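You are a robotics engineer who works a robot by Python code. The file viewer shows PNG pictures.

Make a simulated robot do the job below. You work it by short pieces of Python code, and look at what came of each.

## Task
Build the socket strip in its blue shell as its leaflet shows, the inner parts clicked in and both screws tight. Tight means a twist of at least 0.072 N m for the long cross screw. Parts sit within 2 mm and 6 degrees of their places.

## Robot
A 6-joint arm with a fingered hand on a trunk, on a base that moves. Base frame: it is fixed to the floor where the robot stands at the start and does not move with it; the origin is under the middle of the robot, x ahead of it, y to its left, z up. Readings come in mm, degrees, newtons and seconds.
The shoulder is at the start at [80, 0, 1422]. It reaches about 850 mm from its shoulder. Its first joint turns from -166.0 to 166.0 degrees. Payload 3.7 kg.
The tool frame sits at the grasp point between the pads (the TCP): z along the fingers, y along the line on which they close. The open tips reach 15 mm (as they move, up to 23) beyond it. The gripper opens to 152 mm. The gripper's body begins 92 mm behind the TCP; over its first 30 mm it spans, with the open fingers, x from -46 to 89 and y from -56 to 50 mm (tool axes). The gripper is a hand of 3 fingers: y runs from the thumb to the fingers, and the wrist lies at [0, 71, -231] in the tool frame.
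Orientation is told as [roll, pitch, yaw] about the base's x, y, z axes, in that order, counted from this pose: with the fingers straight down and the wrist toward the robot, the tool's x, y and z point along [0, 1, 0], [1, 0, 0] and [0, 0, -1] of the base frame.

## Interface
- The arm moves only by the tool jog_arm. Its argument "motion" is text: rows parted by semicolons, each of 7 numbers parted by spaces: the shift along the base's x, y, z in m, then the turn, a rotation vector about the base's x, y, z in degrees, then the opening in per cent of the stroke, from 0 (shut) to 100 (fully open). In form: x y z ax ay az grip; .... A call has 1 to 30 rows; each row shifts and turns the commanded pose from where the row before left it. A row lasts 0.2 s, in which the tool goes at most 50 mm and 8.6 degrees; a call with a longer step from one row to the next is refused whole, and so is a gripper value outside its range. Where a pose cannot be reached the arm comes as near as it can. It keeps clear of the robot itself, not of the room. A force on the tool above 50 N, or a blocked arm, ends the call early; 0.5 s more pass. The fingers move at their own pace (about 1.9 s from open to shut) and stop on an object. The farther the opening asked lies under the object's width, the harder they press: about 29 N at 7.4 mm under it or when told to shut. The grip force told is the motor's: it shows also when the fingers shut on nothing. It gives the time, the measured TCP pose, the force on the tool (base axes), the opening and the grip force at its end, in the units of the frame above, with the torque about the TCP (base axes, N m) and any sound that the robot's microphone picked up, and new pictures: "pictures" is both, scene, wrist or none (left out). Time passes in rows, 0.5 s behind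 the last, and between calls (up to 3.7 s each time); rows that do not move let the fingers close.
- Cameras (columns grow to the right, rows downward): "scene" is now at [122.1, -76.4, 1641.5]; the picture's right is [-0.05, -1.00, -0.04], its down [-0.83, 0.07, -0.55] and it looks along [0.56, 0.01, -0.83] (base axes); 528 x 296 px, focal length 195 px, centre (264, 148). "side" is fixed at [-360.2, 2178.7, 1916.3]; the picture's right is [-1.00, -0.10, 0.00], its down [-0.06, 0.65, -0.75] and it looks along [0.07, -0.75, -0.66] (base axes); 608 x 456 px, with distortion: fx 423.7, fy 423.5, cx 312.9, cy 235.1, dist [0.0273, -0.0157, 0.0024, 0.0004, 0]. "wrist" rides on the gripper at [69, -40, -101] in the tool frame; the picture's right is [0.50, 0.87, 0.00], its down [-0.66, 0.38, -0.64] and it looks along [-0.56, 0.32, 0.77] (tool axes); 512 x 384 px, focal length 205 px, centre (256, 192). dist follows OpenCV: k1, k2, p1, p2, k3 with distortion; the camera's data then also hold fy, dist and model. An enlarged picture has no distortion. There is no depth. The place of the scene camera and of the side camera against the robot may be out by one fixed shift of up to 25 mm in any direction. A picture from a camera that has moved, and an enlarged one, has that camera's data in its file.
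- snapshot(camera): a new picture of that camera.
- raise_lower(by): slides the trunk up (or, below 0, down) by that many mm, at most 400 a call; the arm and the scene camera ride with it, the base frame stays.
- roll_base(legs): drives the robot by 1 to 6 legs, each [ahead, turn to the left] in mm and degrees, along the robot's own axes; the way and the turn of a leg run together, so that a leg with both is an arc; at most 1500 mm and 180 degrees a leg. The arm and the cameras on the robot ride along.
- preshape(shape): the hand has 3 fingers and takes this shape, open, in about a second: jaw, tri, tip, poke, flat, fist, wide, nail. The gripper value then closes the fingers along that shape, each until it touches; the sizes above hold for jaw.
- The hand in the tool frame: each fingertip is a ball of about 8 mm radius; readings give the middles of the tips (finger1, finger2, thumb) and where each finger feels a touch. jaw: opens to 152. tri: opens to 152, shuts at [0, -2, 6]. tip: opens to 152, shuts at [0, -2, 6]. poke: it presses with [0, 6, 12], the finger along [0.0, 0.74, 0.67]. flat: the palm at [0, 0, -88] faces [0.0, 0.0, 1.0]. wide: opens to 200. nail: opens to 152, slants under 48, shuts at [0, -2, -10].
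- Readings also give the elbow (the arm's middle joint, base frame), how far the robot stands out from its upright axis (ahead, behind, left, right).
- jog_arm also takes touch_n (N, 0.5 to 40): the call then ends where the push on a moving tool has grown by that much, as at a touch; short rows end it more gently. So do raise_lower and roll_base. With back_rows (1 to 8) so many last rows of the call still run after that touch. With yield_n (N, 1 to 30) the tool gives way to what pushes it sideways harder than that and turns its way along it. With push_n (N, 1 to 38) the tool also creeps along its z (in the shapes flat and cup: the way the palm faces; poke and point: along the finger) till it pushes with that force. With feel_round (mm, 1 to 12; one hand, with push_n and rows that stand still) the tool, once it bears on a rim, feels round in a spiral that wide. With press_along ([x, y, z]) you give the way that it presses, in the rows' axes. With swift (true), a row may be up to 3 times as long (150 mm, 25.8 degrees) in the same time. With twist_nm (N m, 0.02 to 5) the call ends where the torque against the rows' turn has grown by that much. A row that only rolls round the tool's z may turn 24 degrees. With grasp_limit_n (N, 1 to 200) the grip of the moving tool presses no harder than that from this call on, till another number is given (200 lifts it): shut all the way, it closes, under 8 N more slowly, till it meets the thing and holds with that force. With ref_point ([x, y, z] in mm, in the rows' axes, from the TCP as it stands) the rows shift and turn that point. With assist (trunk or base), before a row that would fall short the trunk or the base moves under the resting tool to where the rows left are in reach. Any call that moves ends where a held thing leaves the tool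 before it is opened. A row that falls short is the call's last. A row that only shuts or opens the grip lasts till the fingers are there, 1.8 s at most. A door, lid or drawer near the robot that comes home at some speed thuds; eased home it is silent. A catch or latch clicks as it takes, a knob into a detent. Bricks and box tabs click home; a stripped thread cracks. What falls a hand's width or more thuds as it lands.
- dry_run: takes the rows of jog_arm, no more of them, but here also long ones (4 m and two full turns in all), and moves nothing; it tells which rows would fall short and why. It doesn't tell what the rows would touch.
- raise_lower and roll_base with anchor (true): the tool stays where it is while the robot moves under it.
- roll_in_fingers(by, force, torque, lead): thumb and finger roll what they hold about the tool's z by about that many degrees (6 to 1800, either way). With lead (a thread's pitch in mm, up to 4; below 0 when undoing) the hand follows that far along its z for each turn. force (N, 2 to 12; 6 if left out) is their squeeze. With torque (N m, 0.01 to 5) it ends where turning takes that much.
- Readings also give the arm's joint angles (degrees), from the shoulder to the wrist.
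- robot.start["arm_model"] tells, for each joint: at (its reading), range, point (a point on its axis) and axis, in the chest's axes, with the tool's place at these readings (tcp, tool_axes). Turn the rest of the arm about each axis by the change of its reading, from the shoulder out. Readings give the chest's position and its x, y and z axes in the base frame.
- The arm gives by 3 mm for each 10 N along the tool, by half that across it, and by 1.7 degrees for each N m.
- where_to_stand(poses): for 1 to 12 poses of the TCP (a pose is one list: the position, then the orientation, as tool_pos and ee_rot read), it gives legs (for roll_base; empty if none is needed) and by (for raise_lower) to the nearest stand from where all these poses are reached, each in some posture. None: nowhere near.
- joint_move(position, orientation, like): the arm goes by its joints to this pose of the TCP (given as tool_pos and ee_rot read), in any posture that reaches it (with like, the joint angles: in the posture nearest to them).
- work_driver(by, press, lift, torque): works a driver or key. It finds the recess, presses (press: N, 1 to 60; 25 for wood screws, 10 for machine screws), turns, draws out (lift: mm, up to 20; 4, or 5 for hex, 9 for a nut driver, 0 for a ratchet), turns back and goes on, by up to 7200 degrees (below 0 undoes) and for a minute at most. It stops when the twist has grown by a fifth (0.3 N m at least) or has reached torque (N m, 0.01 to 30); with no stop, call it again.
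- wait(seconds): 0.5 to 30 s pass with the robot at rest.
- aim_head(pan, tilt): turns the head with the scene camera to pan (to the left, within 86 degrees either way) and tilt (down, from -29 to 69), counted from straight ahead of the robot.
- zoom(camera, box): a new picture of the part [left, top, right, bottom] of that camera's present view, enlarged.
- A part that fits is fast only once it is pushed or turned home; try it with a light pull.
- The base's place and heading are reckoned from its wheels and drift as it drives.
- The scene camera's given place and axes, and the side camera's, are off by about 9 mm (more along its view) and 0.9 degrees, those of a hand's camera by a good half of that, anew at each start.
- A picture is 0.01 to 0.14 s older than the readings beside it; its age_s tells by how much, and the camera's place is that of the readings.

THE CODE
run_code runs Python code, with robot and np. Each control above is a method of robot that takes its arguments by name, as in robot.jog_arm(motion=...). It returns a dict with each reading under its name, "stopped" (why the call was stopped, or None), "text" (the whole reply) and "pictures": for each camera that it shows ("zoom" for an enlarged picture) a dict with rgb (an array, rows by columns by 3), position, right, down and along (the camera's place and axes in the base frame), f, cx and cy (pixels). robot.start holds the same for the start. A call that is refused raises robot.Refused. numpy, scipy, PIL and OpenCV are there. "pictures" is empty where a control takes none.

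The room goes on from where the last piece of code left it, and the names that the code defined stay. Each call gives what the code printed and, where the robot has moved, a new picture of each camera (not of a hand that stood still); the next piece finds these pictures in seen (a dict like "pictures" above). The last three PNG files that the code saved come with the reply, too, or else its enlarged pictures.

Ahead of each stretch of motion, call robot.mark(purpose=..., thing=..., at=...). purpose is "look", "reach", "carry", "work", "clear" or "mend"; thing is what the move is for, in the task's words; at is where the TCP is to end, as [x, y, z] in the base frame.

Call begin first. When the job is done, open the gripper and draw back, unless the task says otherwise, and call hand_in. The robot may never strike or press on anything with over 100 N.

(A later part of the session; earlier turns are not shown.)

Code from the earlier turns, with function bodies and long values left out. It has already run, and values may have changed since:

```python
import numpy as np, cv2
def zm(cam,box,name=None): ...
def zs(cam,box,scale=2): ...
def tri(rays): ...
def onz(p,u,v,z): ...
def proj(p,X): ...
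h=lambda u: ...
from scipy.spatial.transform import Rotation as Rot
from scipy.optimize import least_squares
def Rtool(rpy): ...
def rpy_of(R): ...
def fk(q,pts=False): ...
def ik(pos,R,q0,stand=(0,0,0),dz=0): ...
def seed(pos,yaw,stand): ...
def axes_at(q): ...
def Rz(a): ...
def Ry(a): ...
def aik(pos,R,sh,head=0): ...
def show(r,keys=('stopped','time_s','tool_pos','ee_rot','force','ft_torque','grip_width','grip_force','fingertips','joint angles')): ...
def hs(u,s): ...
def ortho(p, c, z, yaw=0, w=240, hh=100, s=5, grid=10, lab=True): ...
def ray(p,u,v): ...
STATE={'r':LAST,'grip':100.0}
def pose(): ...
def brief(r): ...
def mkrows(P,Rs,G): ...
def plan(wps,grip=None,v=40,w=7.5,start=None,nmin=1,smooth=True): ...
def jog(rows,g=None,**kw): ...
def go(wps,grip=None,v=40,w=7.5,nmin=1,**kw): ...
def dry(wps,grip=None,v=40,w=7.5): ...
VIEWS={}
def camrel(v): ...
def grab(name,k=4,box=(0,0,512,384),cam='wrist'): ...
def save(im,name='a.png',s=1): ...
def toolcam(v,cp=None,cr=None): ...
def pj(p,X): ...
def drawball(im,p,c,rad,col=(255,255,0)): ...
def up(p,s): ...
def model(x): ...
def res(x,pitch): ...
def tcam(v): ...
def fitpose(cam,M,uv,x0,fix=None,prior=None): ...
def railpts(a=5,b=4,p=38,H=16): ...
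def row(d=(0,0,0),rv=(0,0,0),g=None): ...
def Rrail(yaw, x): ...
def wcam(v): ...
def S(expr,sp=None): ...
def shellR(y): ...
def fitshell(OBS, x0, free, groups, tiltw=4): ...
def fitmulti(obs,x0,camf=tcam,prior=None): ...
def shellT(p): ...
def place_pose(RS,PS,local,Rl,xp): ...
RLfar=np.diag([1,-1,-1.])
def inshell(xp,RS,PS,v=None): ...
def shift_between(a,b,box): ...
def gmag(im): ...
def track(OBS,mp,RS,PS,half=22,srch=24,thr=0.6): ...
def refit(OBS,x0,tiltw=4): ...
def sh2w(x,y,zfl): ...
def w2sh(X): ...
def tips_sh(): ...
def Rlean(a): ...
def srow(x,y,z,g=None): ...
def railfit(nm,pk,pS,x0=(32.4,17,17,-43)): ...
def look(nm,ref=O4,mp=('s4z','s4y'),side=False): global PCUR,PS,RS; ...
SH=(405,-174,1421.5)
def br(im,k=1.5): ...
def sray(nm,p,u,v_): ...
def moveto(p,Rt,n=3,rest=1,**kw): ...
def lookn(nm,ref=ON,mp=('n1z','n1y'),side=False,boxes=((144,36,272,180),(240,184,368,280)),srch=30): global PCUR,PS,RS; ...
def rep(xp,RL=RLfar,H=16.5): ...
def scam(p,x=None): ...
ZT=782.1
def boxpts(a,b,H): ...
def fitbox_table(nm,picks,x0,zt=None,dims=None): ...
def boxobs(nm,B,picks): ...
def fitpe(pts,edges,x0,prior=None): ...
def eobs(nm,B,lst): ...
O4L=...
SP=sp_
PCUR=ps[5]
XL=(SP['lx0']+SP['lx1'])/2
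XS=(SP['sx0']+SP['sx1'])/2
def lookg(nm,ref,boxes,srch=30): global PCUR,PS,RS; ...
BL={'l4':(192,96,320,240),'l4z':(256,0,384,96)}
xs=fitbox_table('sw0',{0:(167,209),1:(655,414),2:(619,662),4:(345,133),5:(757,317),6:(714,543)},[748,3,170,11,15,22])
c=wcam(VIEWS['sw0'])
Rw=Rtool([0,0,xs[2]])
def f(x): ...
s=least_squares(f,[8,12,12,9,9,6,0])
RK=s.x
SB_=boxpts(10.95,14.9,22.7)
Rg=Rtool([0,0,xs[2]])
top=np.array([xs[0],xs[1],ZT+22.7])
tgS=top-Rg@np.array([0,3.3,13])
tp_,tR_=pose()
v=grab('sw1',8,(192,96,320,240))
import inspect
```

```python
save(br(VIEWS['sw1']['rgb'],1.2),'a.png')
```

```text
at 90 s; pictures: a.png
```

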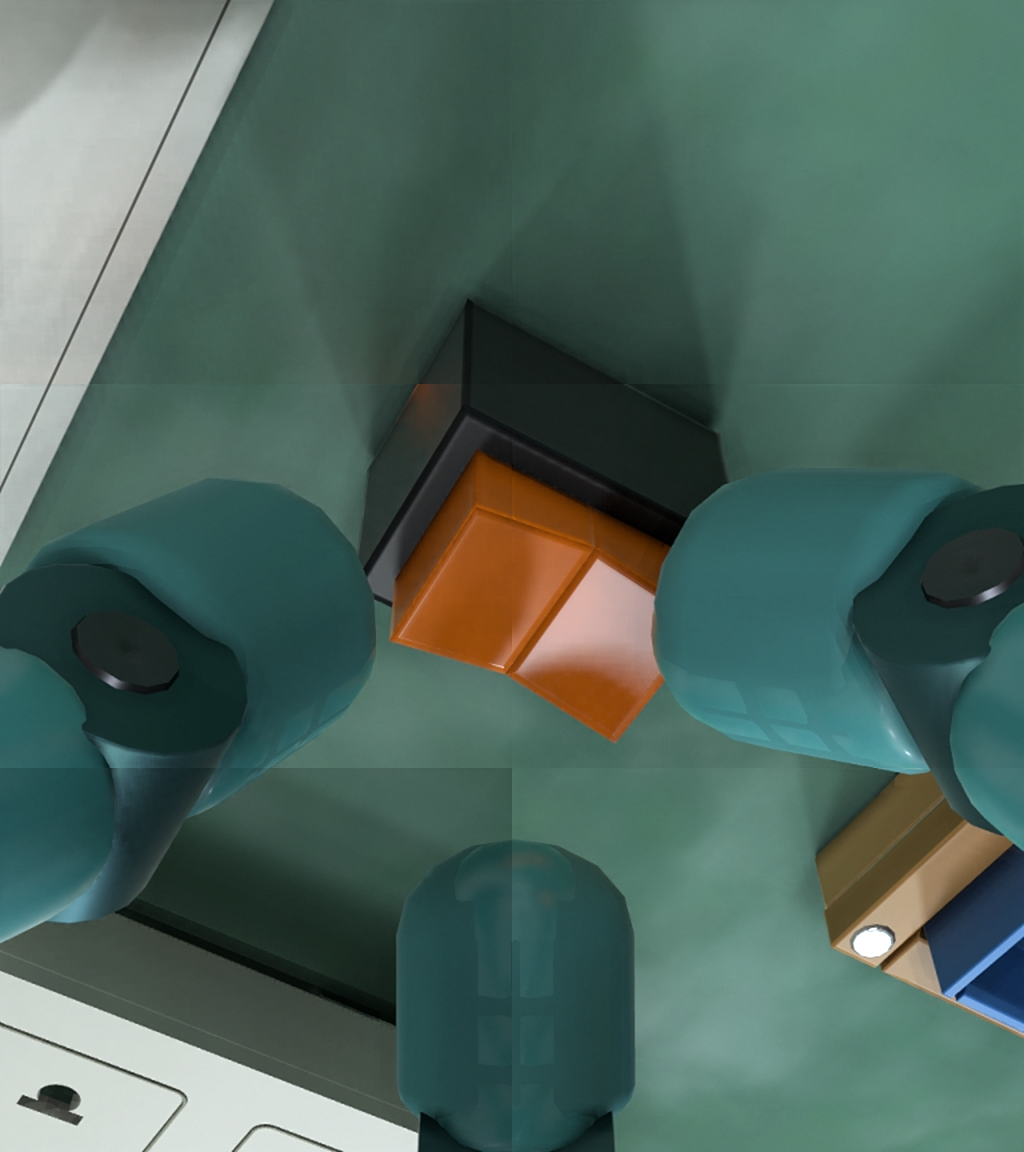

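```python
RKP={'pm':(7.96,-11.95,-10),'mm':(-7.96,-11.95,-10),'mp':(-7.96,11.95,-10),'pp':(7.96,11.95,-10),'vp':(7.96,0,-6.73),'vm':(-7.96,0,-6.73),'bpm':(7.96,-12,0)}
obs=boxobs('sw1',SB_,{0:(466,408),4:(469,299),5:(719,434),7:(369,468)})+[('sw1',RKP[k],*uv) for k,uv in {'pm':(476,506),'mm':(390,642),'mp':(615,743),'vp':(594,548),'vm':(508,673),'bpm':(481,452)}.items()]
x,e=fitmulti(obs,[0,5,32,0,0,0]);print(x);print(e.round(1))
v=VIEWS['sw1'];print(v['tp']+v['tR']@x[:3], rpy_of(v['tR']), v['tips'])
print(STATE['r']['text'])
```

```text
[-0.22  4.09 33.4   0.23 -0.13  0.01]
[[-0.3  0.8]
 [ 0.5 -0.2]
 [ 0.4 -0.1]
 [-0.   1.1]
 [ 1.1  2.5]
 [ 0.8 -0.7]
 [-0.   0.3]
 [ 1.2 -0.6]
 [-2.3 -0.6]
 [-3.1 -2.3]]
[747.8    1.68 803.9 ] [  0.    0.  170.7] [[19.4, 10.7, 6.9], [-19.0, 11.2, 5.6], [-1.0, -21.7, 6.0]]
time_s: 90.3
tool_pos: [751.8, 0.8, 837.3]
ee_rot: [0.0, 0.0, 170.7]
force: [-0.7, 0.3, 0.5]
ft_torque: [0.01, 0.05, -0.04]
grip_width: 26.0
grip_force: 0.0
shape: jaw
fingertips: [[19.4, 10.7, 6.9], [-19.0, 11.2, 5.6], [-1.0, -21.7, 6.0]]
joint angles: [-34.3, 5.9, 0.0, 88.0, -28.8, -65.6, -131.4]
elbow: [457.4, -135.7, 1087.2]
joints allow a turn about the tool's z of: [100.0, -30.0]
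trunk travel left (down, up): [-782.0, 58.0]
robot x, y, heading: [325.8, -174.2, -0.1]
stands out: [492.0, 268.0, 304.0, 304.0]
chest position: [324.2, -174.2, 1422.0]
chest axes: [[1.0, -0.0072, 0.0001], [0.0072, 1.0, 0.0], [-0.0001, 0.0, 1.0]]
head pan, tilt: [-2.8, 56.2]
at 90 s; pictures: none, as the robot has not moved
```

```python
tp,tR=pose()
tg=np.array([751.2,0.9,817.8])
robot.mark(purpose='reach',thing='switch',at=list(tg))
d=tg-tp
r=jog([row(d*0.45),row(d*0.35),row(d*0.2),row()],touch_n=6)
print(r['text'][:420])
```

```text
time_s: 91.5
tool_pos: [748.5, -0.5, 818.8]
ee_rot: [0.0, 0.0, 170.7]
force: [-0.1, 0.5, 0.1]
ft_torque: [-0.02, -0.02, -0.02]
grip_width: 26.0
grip_force: 0.0
fingertips: [[19.4, 10.7, 6.9], [-19.0, 11.2, 5.6], [-1.0, -21.7, 6.0]]
joint angles: [-34.5, 6.1, 0.0, 83.5, -30.0, -61.9, -128.9]
joints allow a turn about the tool's z of: [310.0, -30.0]
time_s: 91.5
tool_pos: [748.5, -0.5, 818.8]
ee_rot: [0.0, 0.0, 170.7]
force: [-0.1, 0.5, 0.1]
ft_torque: [-0.02, -0.02, -0.02]
grip_width: 26.0
grip_force: 0.0
shape: jaw
fingertips: [[19.4, 10.7, 6.9], [-19.0, 11.2, 5.6], [-1.0, -21.7, 6.0]]
joint angles: [-34.5, 6.1, 0.0, 83.5, -30.0, -61.9, -128.9]
elbow: [466.7, -135.9, 1085.7]
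joints allow a turn about the tool's z of: [310.0, -30.0]
trunk travel left (down, up)
at 92 s; pictures: scene, wrist, side
```

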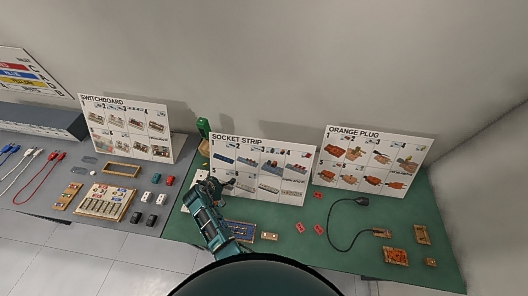

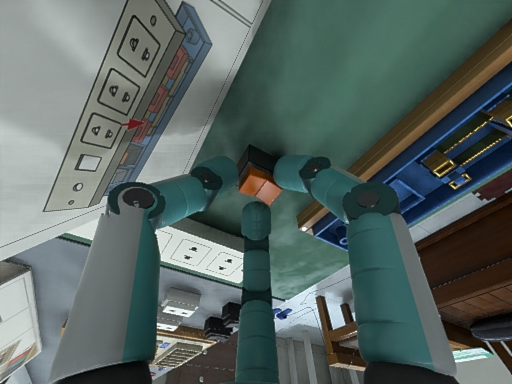

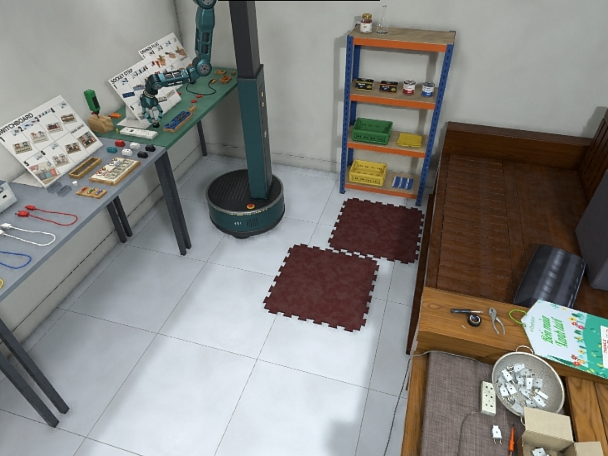

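```python
v=grab('sw2',8,(192,120,320,216))
im=br(v['rgb'],1.2).copy()
pred=np.array([0.3,3.3,13.5])
for k,M in list(RKP.items())+[(str(i),SB_[i]) for i in range(8)]:
    u=pj(tcam(v),np.array(M)+pred);cv2.circle(im,(int(u[0]),int(u[1])),3,(255,255,0),1);print(k,u.round(0),end='; ')
save(im,'a.png')
```

```text
pm [466. 445.]; mm [371. 585.]; mp [621. 692.]; pp [728. 567.]; vp [600. 483.]; vm [500. 614.]; bpm [468. 372.]; 0 [455. 328.]; 1 [766. 481.]; 2 [625. 647.]; 3 [332. 519.]; 4 [461. 193.]; 5 [737. 337.]; 6 [613. 497.]; 7 [351. 373.];
at 92 s; pictures: a.png
```

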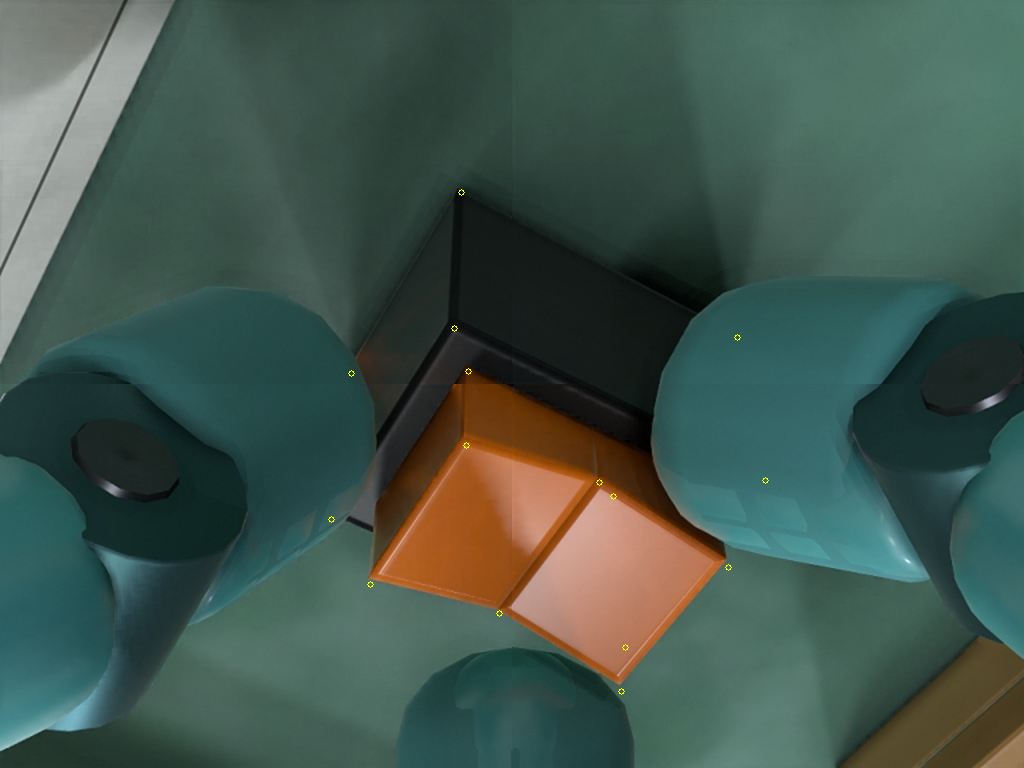

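```python
r=jog([row(g=0),row(g=0),row(g=0)],grasp_limit_n=14)
print(r['text'][:900])
v=grab('sw3',8,(192,120,320,216));save(br(v['rgb'],1.2),'a.png')
```

```text
time_s: 93.0
tool_pos: [748.3, -0.4, 819.3]
ee_rot: [0.0, 0.0, 170.7]
force: [-0.5, 0.1, 0.5]
mean force: [-0.34, 0.08, 0.44]
ft_torque: [-0.03, 0.03, -0.01]
grip_width: 15.8
grip_force: 13.7
fingertips: [[13.9, 7.5, 7.3], [-14.7, 9.0, 7.5], [0.2, -13.6, 4.6]]
touch: [[9.5, 10.6, 13.8], [-11.0, 11.3, 14.6], [0.0, -8.7, 5.1]]
joint angles: [-34.5, 6.1, 0.0, 83.7, -29.9, -62.0, -129.0]
joints allow a turn about the tool's z of: [310.0, -30.0]
time_s: 93.0
tool_pos: [748.3, -0.4, 819.3]
ee_rot: [0.0, 0.0, 170.7]
force: [-0.5, 0.1, 0.5]
mean force: [-0.34, 0.08, 0.44]
ft_torque: [-0.03, 0.03, -0.01]
grip_width: 15.8
grip_force: 13.7
shape: jaw
fingertips: [[13.9, 7.5, 7.3], [-14.7, 9.0, 7.5], [0.2, -13.6, 4.6]]
touch: [[9.5, 10.6, 13.8], [-11.0, 11.3, 14.6], [0.0, -8.7, 5.1]]
joint angles: [-34.5, 6.1, 0.0, 83.7, -29.9, -62.0, -129.0]
elbow: [466.7, -135.9, 1085.7]
joints allow a turn about the tool's z of: [310.0, -30.0]
trunk travel left (down, up): [-782.0, 58.0]
robot x, y, heading: [325.8, -174.2, -0.1]
stands out: [487.0, 268.0, 304.0, 304.0]
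chest position: [324.1, -174.1, 1422.0]
chest axes: [[1.0, -0.0072, 0.0002], [0.0072, 1.0, 0.0], [-0.0002, 0.0, 1.0]]
head pan, tilt: [-2.8, 56.2]
at 93 s; pictures: scene, wrist, side, a.png
```

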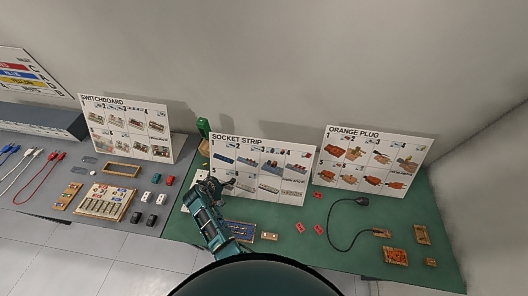

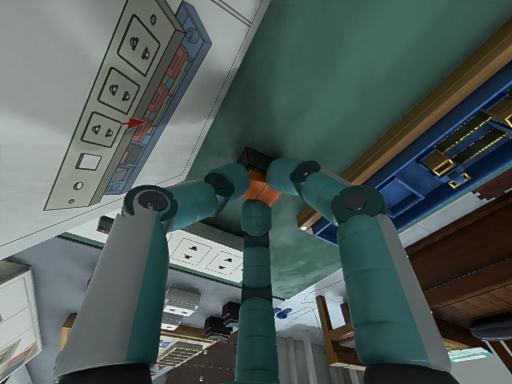

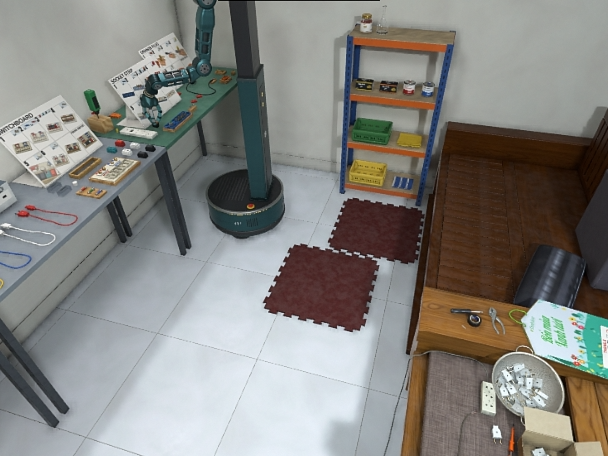

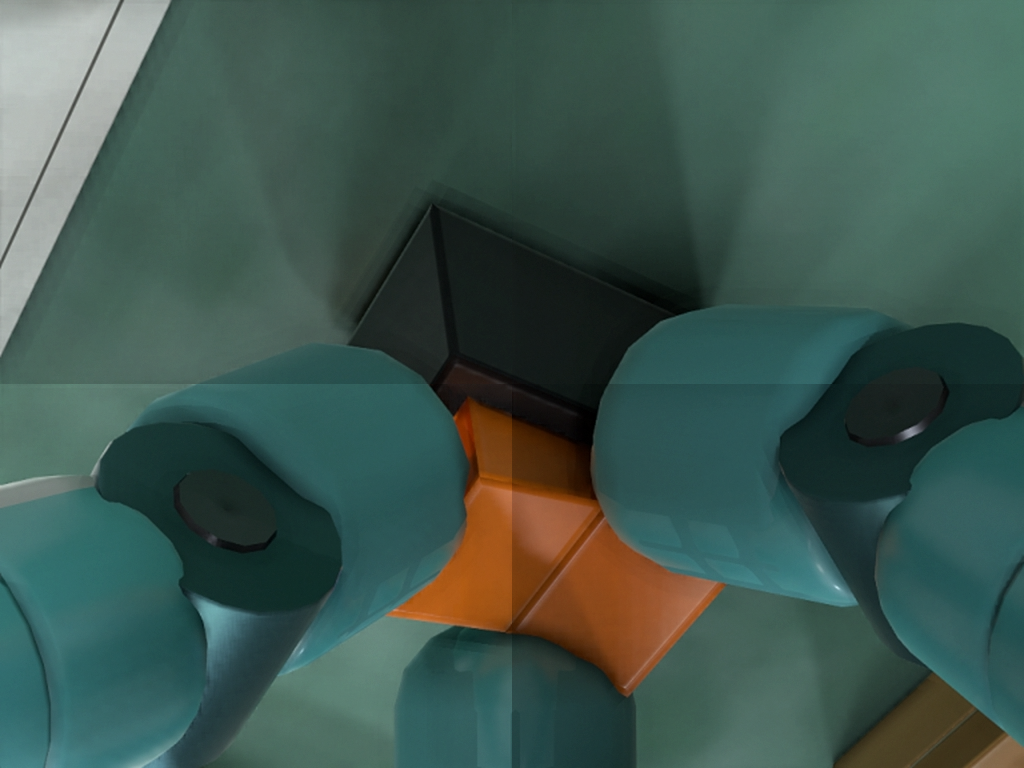

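```python
obs=boxobs('sw3',SB_,{0:(455,355),4:(433,205)})+[('sw3',RKP[k],*uv) for k,uv in {'pm':(478,478),'mp':(627,695),'vp':(603,511),'bpm':(471,399)}.items()]
ed=eobs('sw3',SB_,[(4,5,673,310),(4,7,350,341),(0,1,590,415)])+[('sw3',RKP['mm'],RKP['vm'],400,615),('sw3',RKP['mm'],RKP['vm'],500,631),('sw3',RKP['mp'],RKP['pp'],724,587),('sw3',RKP['vp'],RKP['vm'],513,629)]
xw=fitpe(obs,ed,[0,4,13,0,0,0])
Rw=Rot.from_rotvec(xw[3:],degrees=True).as_matrix()
print((SB_@Rw.T+xw[:3]).round(1))
```

```text
fit [-1.12  3.91 13.58  6.98  0.4   0.2 ] res [-1.   2.8  1.3 -1.1  1.1  1.9  0.2  1.3  2.2 -8.7 -3.4 -0.7 -1.8  0.7  1.2 -2.6  2.   0.2 -5.7]
[[  9.9 -10.8  11.7]
 [  9.8  18.7  15.3]
 [-12.1  18.7  15.5]
 [-12.  -10.9  11.8]
 [ 10.  -13.6  34.2]
 [  9.9  16.   37.8]
 [-12.   15.9  38. ]
 [-11.9 -13.7  34.4]]
at 93 s; pictures: none, as the robot has not moved
```

```python
RS,PS=shellT(PCUR)
HS=22.7
p,Rt=place_pose(RS,PS,[XS,0,SP['zf']+HS+21],RLfar,xw)
print(p,rpy_of(Rt),aik(p,Rt,SH))
tp,tR=pose()
wps=[(tp+[0,0,38],rpy_of(tR)),(p+[8,-1.5,8],rpy_of(Rt)),(p,rpy_of(Rt))]
dry(wps,v=28)
```

```text
[647.97 -18.05 850.38] [ -0.51  -7.18 168.83] (array([ -38.72,   -6.71,    0.  ,  106.42,  -24.79,  -78.02, -129.38]), np.float64(36.97629908230178))
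7 every row is in reach
fingertips at the last pose, as now bent (base frame): [[638.0, -29.0, 844.0], [643.0, -1.0, 844.0], [662.0, -20.0, 843.0]]
at 93 s; pictures: scene, wrist, side
```

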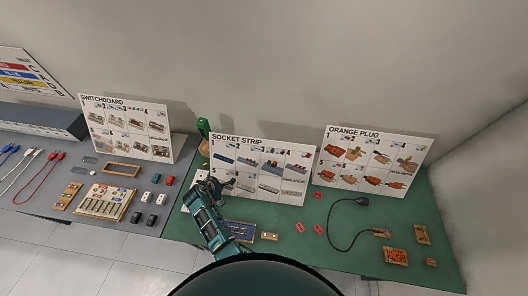

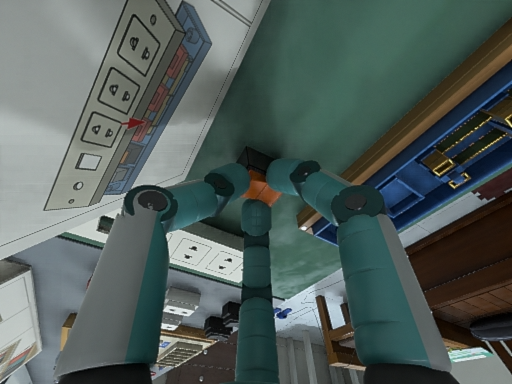

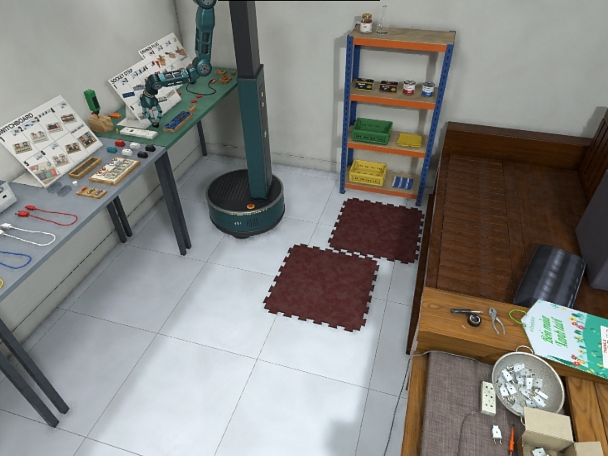

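```python
robot.mark(purpose='carry',thing='switch',at=list(p))
r=go(wps,v=28)
print(r['text'][:420])
v=grab('sw4',8,(192,120,320,216));save(br(v['rgb'],1.3),'c.png')
print(BL)
O=lookg('sw4_',O4L,BL)
```

```text
time_s: 94.7
tool_pos: [649.7, -17.8, 850.4]
ee_rot: [-0.7, -7.0, 169.1]
force: [-1.0, 0.2, -0.2]
ft_torque: [-0.01, -0.01, 0.02]
grip_width: 16.0
grip_force: 14.1
fingertips: [[13.9, 7.5, 7.3], [-14.9, 9.3, 6.2], [0.1, -12.4, 4.7]]
touch: [[10.1, 11.0, 13.5], [-10.6, 11.3, 13.6], [-0.1, -6.9, 4.7]]
joint angles: [-38.8, -6.5, 0.0, 106.4, -24.6, -77.7, -129.8]
joints allow a turn about the tool's z of: [60.0, -30.0]
time_s: 94.7
tool_pos: [649.7, -17.8, 850.4]
ee_rot: [-0.7, -7.0, 169.1]
force: [-1.0, 0.2, -0.2]
ft_torque: [-0.01, -0.01, 0.02]
grip_width: 16.0
grip_force: 14.1
shape: jaw
fingertips: [[13.9, 7.5, 7.3], [-14.9, 9.3, 6.2], [0.1, -12.4, 4.7]]
touch: [[10.1, 11.0, 13.5], [-10.6, 11.3, 13.6], [-0.1, -6.9, 4.7]]
joint angles: [-38.8, -6.5, 0.0, 106.4, -24.6, -77.7, -129.8]
elbow: [402.9, -176.1, 1079.1]
joints allow a 
{'l4': (192, 96, 320, 240), 'l4z': (256, 0, 384, 96)}
shell [634.61 -55.65 804.61 -11.54   0.28   0.08] n 6 rms 1.7 med 0.38
at 95 s; pictures: scene, wrist, side, c.png, a.png, b.png
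```

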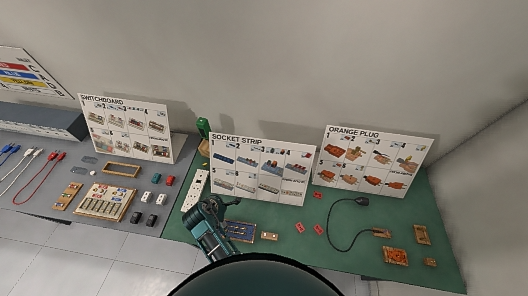

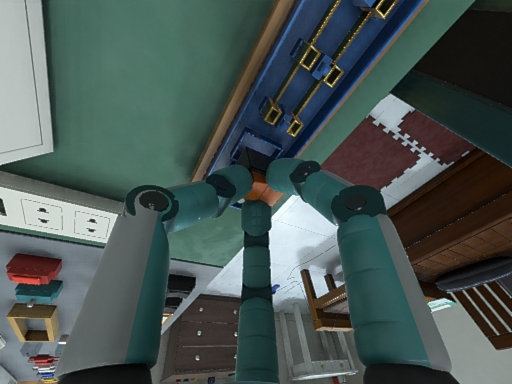

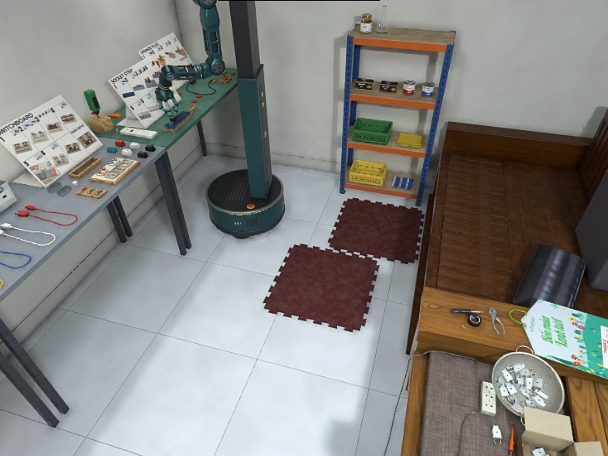

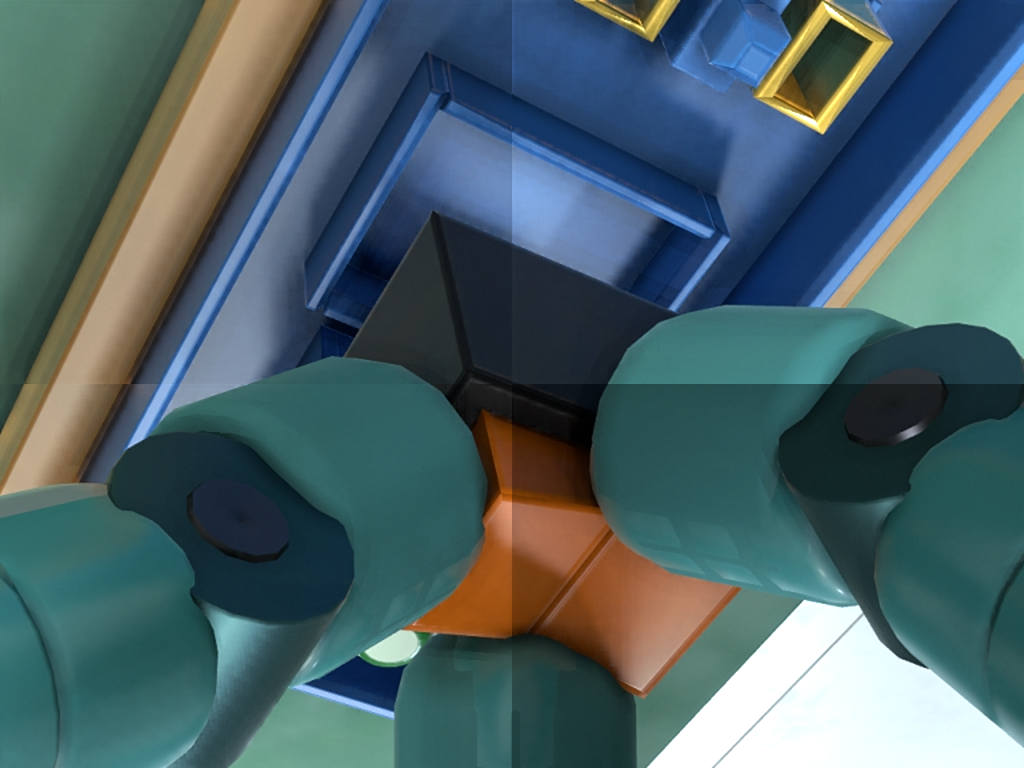

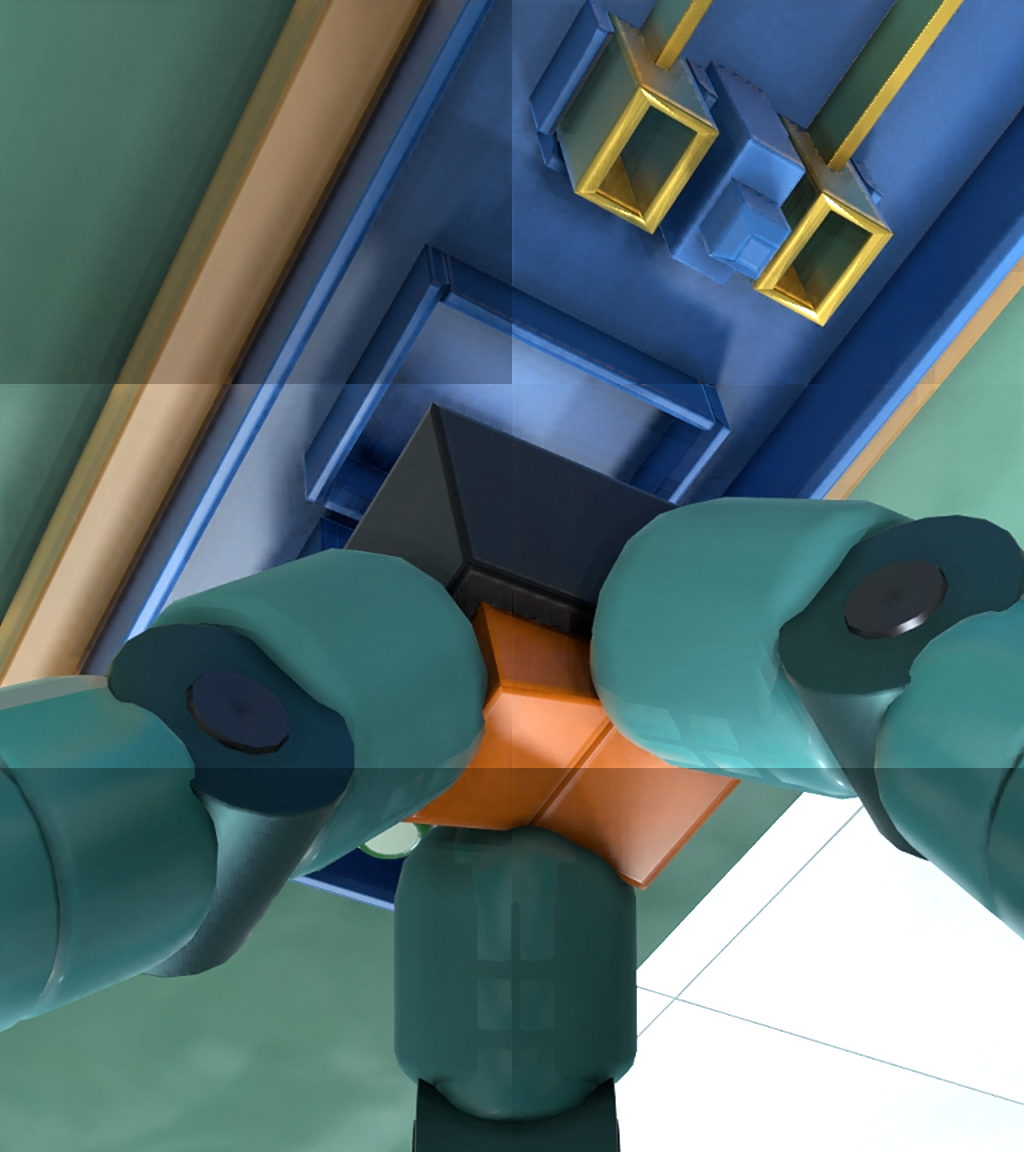

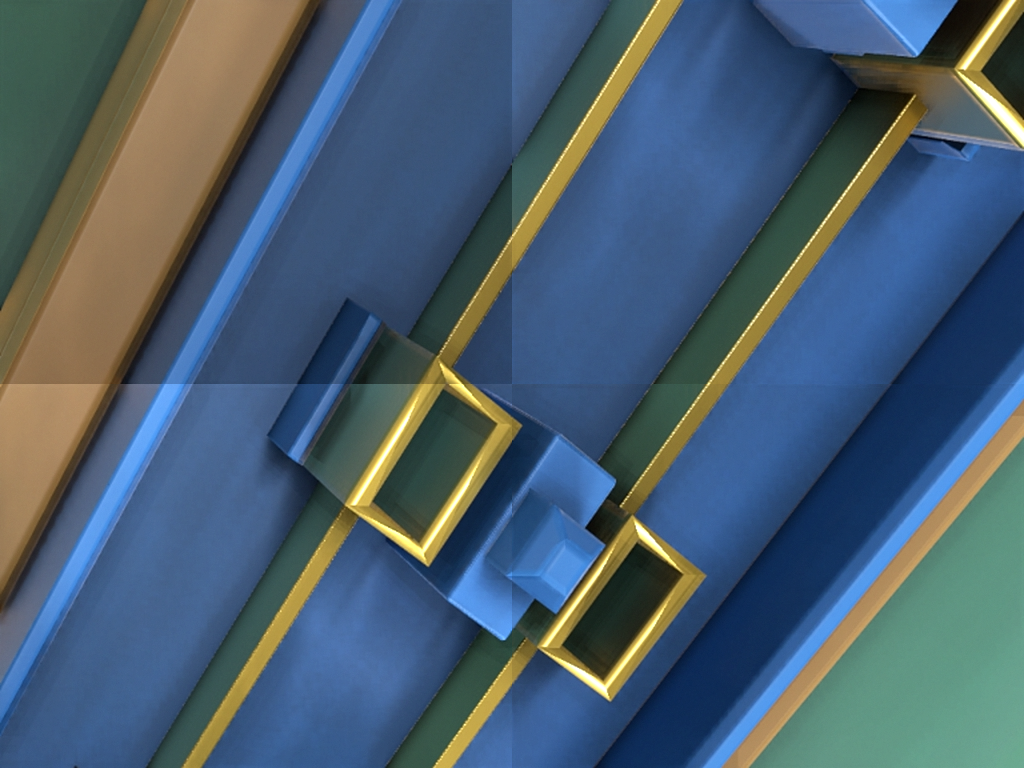

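```python
obs=boxobs('sw4',SB_,{0:(469,369),4:(433,211)})+[('sw4',RKP[k],*uv) for k,uv in {'pm':(502,495),'mp':(642,697),'vp':(614,526),'bpm':(484,411)}.items()]
ed=eobs('sw4',SB_,[(4,5,675,311),(4,7,346,355),(0,1,590,414)])+[('sw4',RKP['mm'],RKP['vm'],415,630),('sw4',RKP['mm'],RKP['vm'],505,638),('sw4',RKP['mp'],RKP['pp'],738,591),('sw4',RKP['vp'],RKP['vm'],529,632)]
xw=fitpe(obs,ed,xw)
print(O4L)
print(O)
rep(xw,H=HS)
```

```text
fit [-1.11  5.1  13.44 10.39  0.17  0.33] res [  0.3   2.5   0.8  -0.4  -0.4  -0.    1.1   1.    8.6 -15.7  -1.8  -0.5  -0.8  -0.4  -2.3  -0.8   2.   -0.3  -2.8]
[('l4', 'sx1,sy,zf', 613, 36), ('l4', 'sx1,sy,zf+ph', 624, 68), ('l4', 'sx1,-sy,zf+ph', 971, 273), ('l4', 'sx1,-sy,zf', 950, 236), ('l4', 'sx0,sy,zf+ph', 453, 355), ('l4', 'sx0,sy,zf', 451, 318), ('l4', 'lx1,ly,zf', 467, 396), ('l4', 'lx1,ly,zf+ph', 470, 439), ('l4z', 'x2-38+tl,to,zf', 317, 470), ('l4z', 'x2-38-tl,to,zf', 236, 607), ('l4z', 'x2-38+pa,pb,zs', 535, 612), ('l4z', 'x2-38+pa,-pb,zs', 599, 658), ('l4z', 'x2-pa,pb,zs', 846, 160), ('l4z', 'x2-pa,-pb,zs', 909, 224), ('l4z', 'x2-pa,pb,zf', 727, 157), ('l4z', 'x2-38,0,zp', 541, 747), ('l4z', 'x2-33,13.5,zf+16.5', 403, 533), ('l4z', 'x2-33,5.5,zf+16.5', 496, 602), ('l4z', 'x2-43,5.5,zf+16.5', 399, 747), ('l4z', 'x2-43,13.5,zf+16.5', 308, 685), ('l4z', 'x2-33,-5.5,zf+16.5', 617, 689), ('l4z', 'x2-33,-13.5,zf+16.5', 701, 750)]
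[('sw4_0', 'sx1,sy,zf', np.float64(427.9449541829217), np.float64(243.343631291708)), ('sw4_0', 'sx1,sy,zf+ph', np.float64(433.24260031110214), np.float64(281.29703423981573)), ('sw4_0', 'sx1,-sy,zf+ph', np.float64(730.4830763068695), np.float64(429.3234748807166)), ('sw4_0', 'sx0,sy,zf+ph', np.float64(304.8256134413897), np.float64(497.3726873794817)), ('sw4_0', 'sx0,sy,zf', np.float64(304.2788543216566), np.float64(463.7835932798246)), ('sw4_1', 'x2-pa,pb,zs', np.float64(448.7932686904926), np.float64(599.7538269739581))]
part [-41.45   0.42  32.89] turn [3.51 0.26 0.23] foot [-41.56   1.81  22.72]
at 95 s; pictures: none, as the robot has not moved
```

```python
O5=[o for o in O if o[0]=='sw4_0']+[('sw4_1',e,u,v_) for e,u,v_ in [('x2+pa,pb,zs',557,434),('x2+pa,-pb,zs',617,483),('x2-pa,pb,zs',449,600),('x2-pa,-pb,zs',508,644),('x2+5,13.5,zf+16.5',441,357),('x2+5,5.5,zf+16.5',523,425),('x2-5,5.5,zf+16.5',428,567),('x2-5,13.5,zf+16.5',344,507),('x2+5,-5.5,zf+16.5',634,513),('x2+5,-13.5,zf+16.5',706,576),('x2-5,-13.5,zf+16.5',610,701),('x2-5,-5.5,zf+16.5',537,649),('x2+tl,to,zf',348,297),('x2-tl,to,zf',267,438)]]+[('sw4_0',e,u,v_) for e,u,v_ in [('x2-33,13.5,zf+16.5',646,84),('x2-33,5.5,zf+16.5',719,132),('x2-43,5.5,zf+16.5',652,234),('x2-43,13.5,zf+16.5',574,191),('x2-33,-5.5,zf+16.5',824,191),('x2-33,-13.5,zf+16.5',893,233),('x2-43,-13.5,zf+16.5',822,326),('x2-43,-5.5,zf+16.5',753,288),('x2-38+pa,pb,zs',752,137),('x2-38+pa,-pb,zs',806,169)]]
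PCUR=refit(O5,PCUR);RS,PS=shellT(PCUR)
for nm,ex,u,v_ in O5: print(ex,(pj(wcam(VIEWS[nm]),RS@S(ex)+PS)-[u,v_]).round(1),end='; ')
print();rep(xw,H=HS)
BS={'sw4_0':(192,96,320,240),'sw4_1':(256,0,384,96)}
p,Rt=place_pose(RS,PS,[XS,0,SP['zf']+HS+10.5],RLfar,xw)
print(p,rpy_of(Rt),pose()[0])
```

```text
shell [634.76 -55.74 804.95 -11.41   0.08  -0.01] n 29 rms 1.73 med 0.87
sx1,sy,zf [-0.9  1.3]; sx1,sy,zf+ph [-1.2  0.8]; sx1,-sy,zf+ph [ 0.7 -0.7]; sx0,sy,zf+ph [-0.2  2.1]; sx0,sy,zf [-0.3 -5.1]; x2+pa,pb,zs [2.8 2.2]; x2+pa,-pb,zs [-0.7 -0.4]; x2-pa,pb,zs [-0.1 -0.6]; x2-pa,-pb,zs [-3.5 -3.8]; x2+5,13.5,zf+16.5 [-3.6 -0.3]; x2+5,5.5,zf+16.5 [-0.4  1.1]; x2-5,5.5,zf+16.5 [0.9 0.1]; x2-5,13.5,zf+16.5 [ 1.  -1.9]; x2+5,-5.5,zf+16.5 [-1.9  2.1]; x2+5,-13.5,zf+16.5 [ 0.5 -0.3]; x2-5,-13.5,zf+16.5 [0.5 0.4]; x2-5,-5.5,zf+16.5 [-0.2 -2.1]; x2+tl,to,zf [1.3 1.3]; x2-tl,to,zf [ 2.2 -2.2]; x2-33,13.5,zf+16.5 [-5.8  1.6]; x2-33,5.5,zf+16.5 [ 0.7 -0.2]; x2-43,5.5,zf+16.5 [ 0.6 -1.3]; x2-43,13.5,zf+16.5 [ 0.8 -0.2]; x2-33,-5.5,zf+16.5 [-1.2  0.9]; x2-33,-13.5,zf+16.5 [0.6 0.1]; x2-43,-13.5,zf+16.5 [ 1.5 -1.2]; x2-43,-5.5,zf+16.5 [ 0.8 -0.7]; x2-38+pa,pb,zs [0.  1.8]; x2-38+pa,-pb,zs [-0.7  1. ]; 
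part [-41.4    0.43  32.68] turn [3.39 0.44 0.09] foot [-41.58   1.77  22.51]
[649.96 -18.11 838.02] [ -0.28 -10.39 168.95] [649.7 -17.8 850.4]
at 95 s; pictures: none, as the robot has not moved
```

```python
robot.mark(purpose='carry',thing='switch',at=list(p-[0,0,10]))
r=moveto(p,Rt,n=3,touch_n=4)
print(r['text'][:330])
v=grab('sw5',8,(192,120,320,216));save(br(v['rgb'],1.4),'c.png')
O=lookg('sw5_',O5,BS)
rep(xw,H=HS)
import os
os.remove('a.png');os.remove('b.png')
```

```text
time_s: 95.8
tool_pos: [649.7, -17.6, 838.8]
ee_rot: [-0.3, -10.2, 168.9]
force: [-0.5, -0.1, -0.2]
ft_torque: [-0.01, 0.01, 0.02]
grip_width: 16.0
grip_force: 14.2
fingertips: [[13.9, 7.5, 7.3], [-14.9, 9.3, 6.2], [0.1, -12.4, 4.7]]
touch: [[9.8, 10.9, 12.5], [-10.8, 11.2, 14.0], [-0.1, -7.3, 4.7]]
joint angles: [-37.0, -4.9, 0.0, 102.3, -21.9, -77.1, -131.2]
joints allow a turn about the tool's z of: [60.0, -30.0]
time_s: 95.8
tool_pos: [649.7, -17.6, 838.8]
ee_rot: [-0.3, -10.2, 168.9]
force: [-0.5, -0.1, -0.2]
ft_torque: [-0.01, 0.01, 0.02]
grip_width: 16.0
grip_force: 14.2
shape: jaw
fingertips: [[13.9, 7.5, 7.3], [-14.9, 9.3, 6.2], [0.1, -12.4, 4.7]]
touch: [[9.8, 10.9, 12.5], [-10.8, 11.2, 14.0], [-0.1, -7.3, 4.7]]
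joint angles: [-37
shell [634.99 -56.12 806.64 -11.38   0.32   0.31] n 25 rms 2.93 med 1.18
part [-41.89  -0.71  19.65] turn [ 0.55 -0.16 -0.08] foot [-41.83  -0.49   9.43]
at 96 s; pictures: scene, wrist, side, c.png
```

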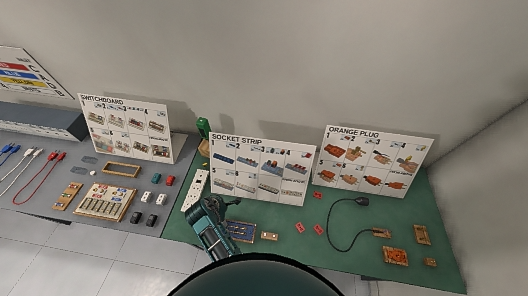

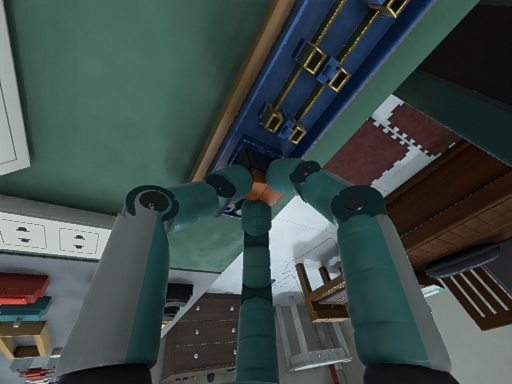

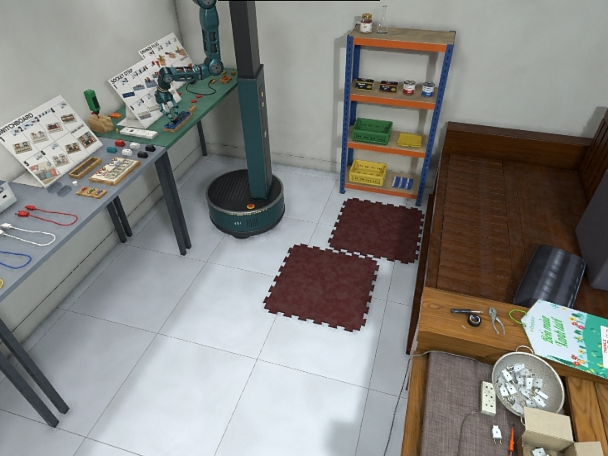

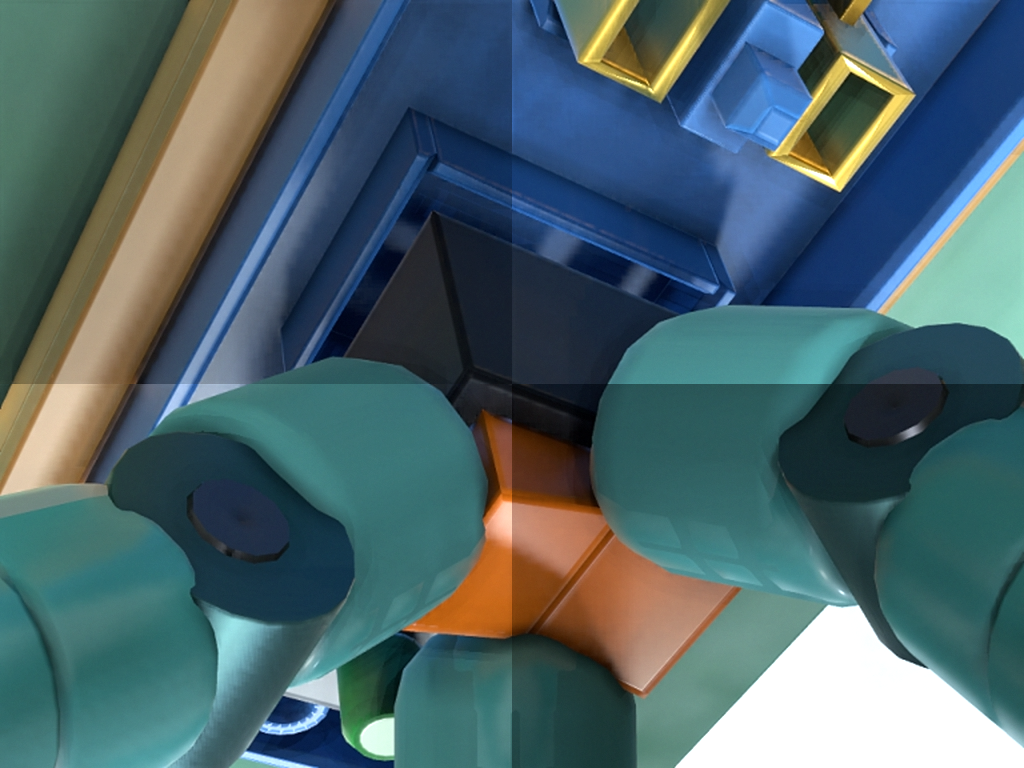

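```python
robot.mark(purpose='work',thing='switch',at=list(pose()[0]-[0,0,10]))
r=jog([srow(0.5,0.3,-1.2)]+[srow(0,0,-1.5)]*6+[row()],touch_n=3)
print(r['stopped'],r['text'][:420])
v=grab('sw6',8,(192,120,320,216));save(br(v['rgb'],1.4),'c.png')
O=lookg('sw6_',O5,BS)
rep(xw,H=HS)
os.remove('a.png');os.remove('b.png')
```

```text
time_s: 97.2
tool_pos: [650.3, -18.2, 834.5]
ee_rot: [-0.3, -10.2, 168.9]
force: [0.7, -0.2, -0.1]
ft_torque: [0.0, 0.0, -0.02]
grip_width: 16.0
grip_force: 13.9
fingertips: [[13.9, 7.5, 7.3], [-14.9, 9.3, 6.2], [0.0, -10.7, 2.7]]
touch: [[9.9, 11.1, 13.9], [-11.1, 11.0, 14.0], [-0.1, -7.6, 6.1]]
joint angles: [-36.9, -5.0, 0.0, 101.7, -22.0, -76.4, -131.0]
joints allow a turn about the tool's z of: [60.0, -30.0]
stopped in row 4: the force on the tool changed by as much as was asked; the commanded pose now lies on the row's line, as far along as the tool got
stopped in row 4: the force on the tool changed by as much as was asked; the commanded pose now lies on the row's line, as far along as the tool got time_s: 97.2
tool_pos: [650.3, -18.2, 834.5]
ee_rot: [-0.3, -10.2, 168.9]
force: [0.7, -0.2, -0.1]
ft_torque: [0.0, 0.0, -0.02]
grip_width: 16.0
grip_force: 13.9
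shape: jaw
fingertips: [[13.9, 7.5, 7.3], [-14.9, 9.3, 6.2], [0.0, -10.7, 2.7]]
touch: [[9.9, 11.1, 13.9], [-11.1, 11.0, 14.0], [-0.1, -7.6, 6.1]]
joint angles: [-36.9, -5.0, 0.0, 101.7, -22.0, -76.4, -131.0]
elbow: [409.9, -172.5, 1081.2]
joints allow a tur
shell [635.44 -55.85 805.95 -11.31   0.11   0.71] n 24 rms 2.81 med 1.31
part [-40.97  -0.42  16.24] turn [ 0.91  0.13 -0.16] foot [-41.02  -0.06   6.03]
at 97 s; pictures: scene, wrist, side, c.png
```

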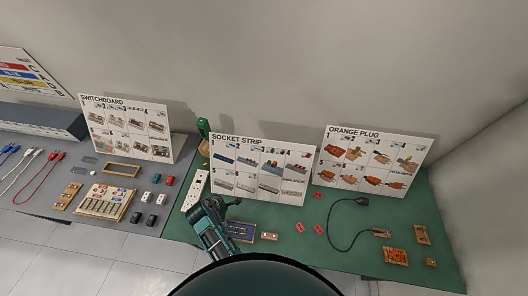

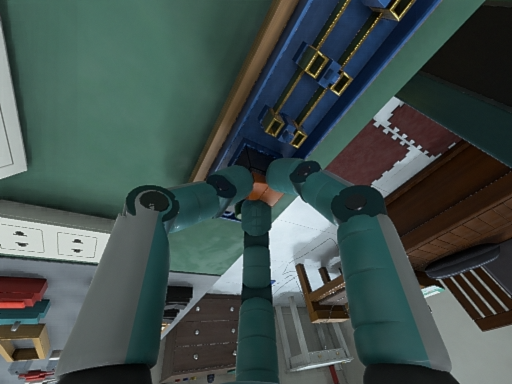

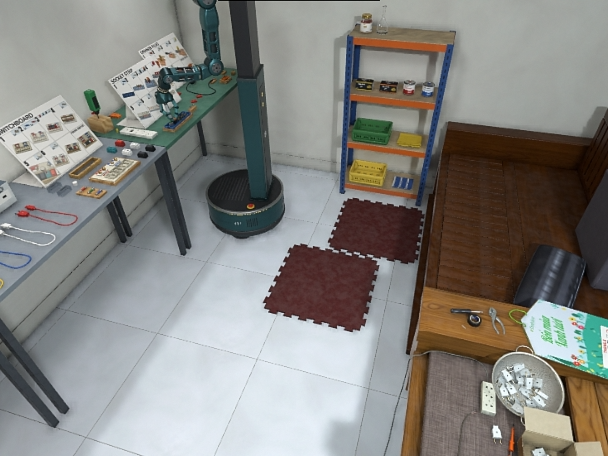

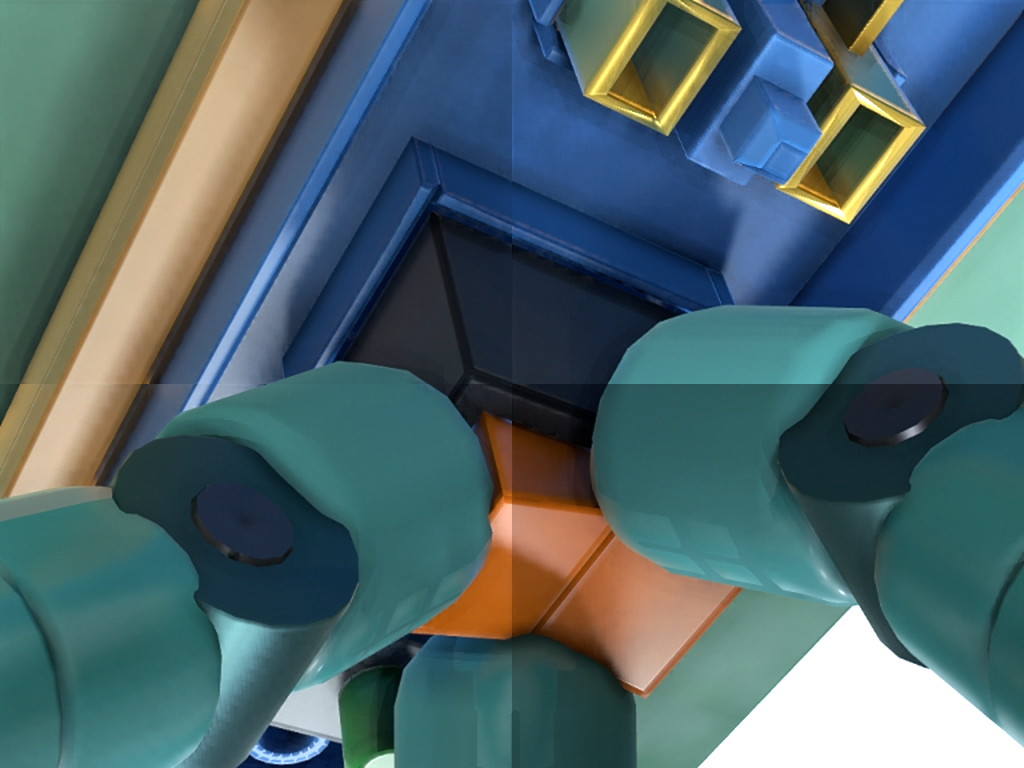

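```python
r=jog([srow(0,0,-1.2)]*5+[row()],touch_n=5)
print(r['stopped'],r['text'][:420])
v=grab('sw7',8,(192,120,320,216));save(br(v['rgb'],1.4),'c.png')
O=lookg('sw7_',O5,BS)
rep(xw,H=HS)
os.remove('a.png');os.remove('b.png')
```

```text
time_s: 98.4
tool_pos: [650.4, -18.2, 834.3]
ee_rot: [-0.3, -10.2, 168.9]
force: [0.2, 0.3, -0.3]
ft_torque: [0.0, -0.04, 0.0]
grip_width: 16.0
grip_force: 14.0
fingertips: [[13.9, 7.5, 7.3], [-14.9, 9.3, 6.2], [0.0, -10.7, 2.7]]
touch: [[9.8, 10.6, 13.8], [-10.4, 11.4, 13.7], [-0.7, -6.9, 6.1]]
joint angles: [-36.9, -4.9, 0.0, 101.6, -22.0, -76.3, -131.0]
joints allow a turn about the tool's z of: [60.0, -30.0]
stopped in row 3: the force on the tool changed by as much as was asked; the commanded pose now lies on the row's line, as far along as the tool got
stopped in row 3: the force on the tool changed by as much as was asked; the commanded pose now lies on the row's line, as far along as the tool got time_s: 98.4
tool_pos: [650.4, -18.2, 834.3]
ee_rot: [-0.3, -10.2, 168.9]
force: [0.2, 0.3, -0.3]
ft_torque: [0.0, -0.04, 0.0]
grip_width: 16.0
grip_force: 14.0
shape: jaw
fingertips: [[13.9, 7.5, 7.3], [-14.9, 9.3, 6.2], [0.0, -10.7, 2.7]]
touch: [[9.8, 10.6, 13.8], [-10.4, 11.4, 13.7], [-0.7, -6.9, 6.1]]
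joint angles: [-36.9, -4.9, 0.0, 101.6, -22.0, -76.3, -131.0]
elbow: [409.9, -172.5, 1081.2]
joints allow a turn
shell [635.46 -55.81 805.96 -11.29  -0.18   0.57] n 25 rms 4.47 med 1.53
part [-40.87  -0.27  16.22] turn [ 0.71  0.39 -0.18] foot [-41.03   0.02   6.01]
at 98 s; pictures: scene, wrist, side, c.png
```

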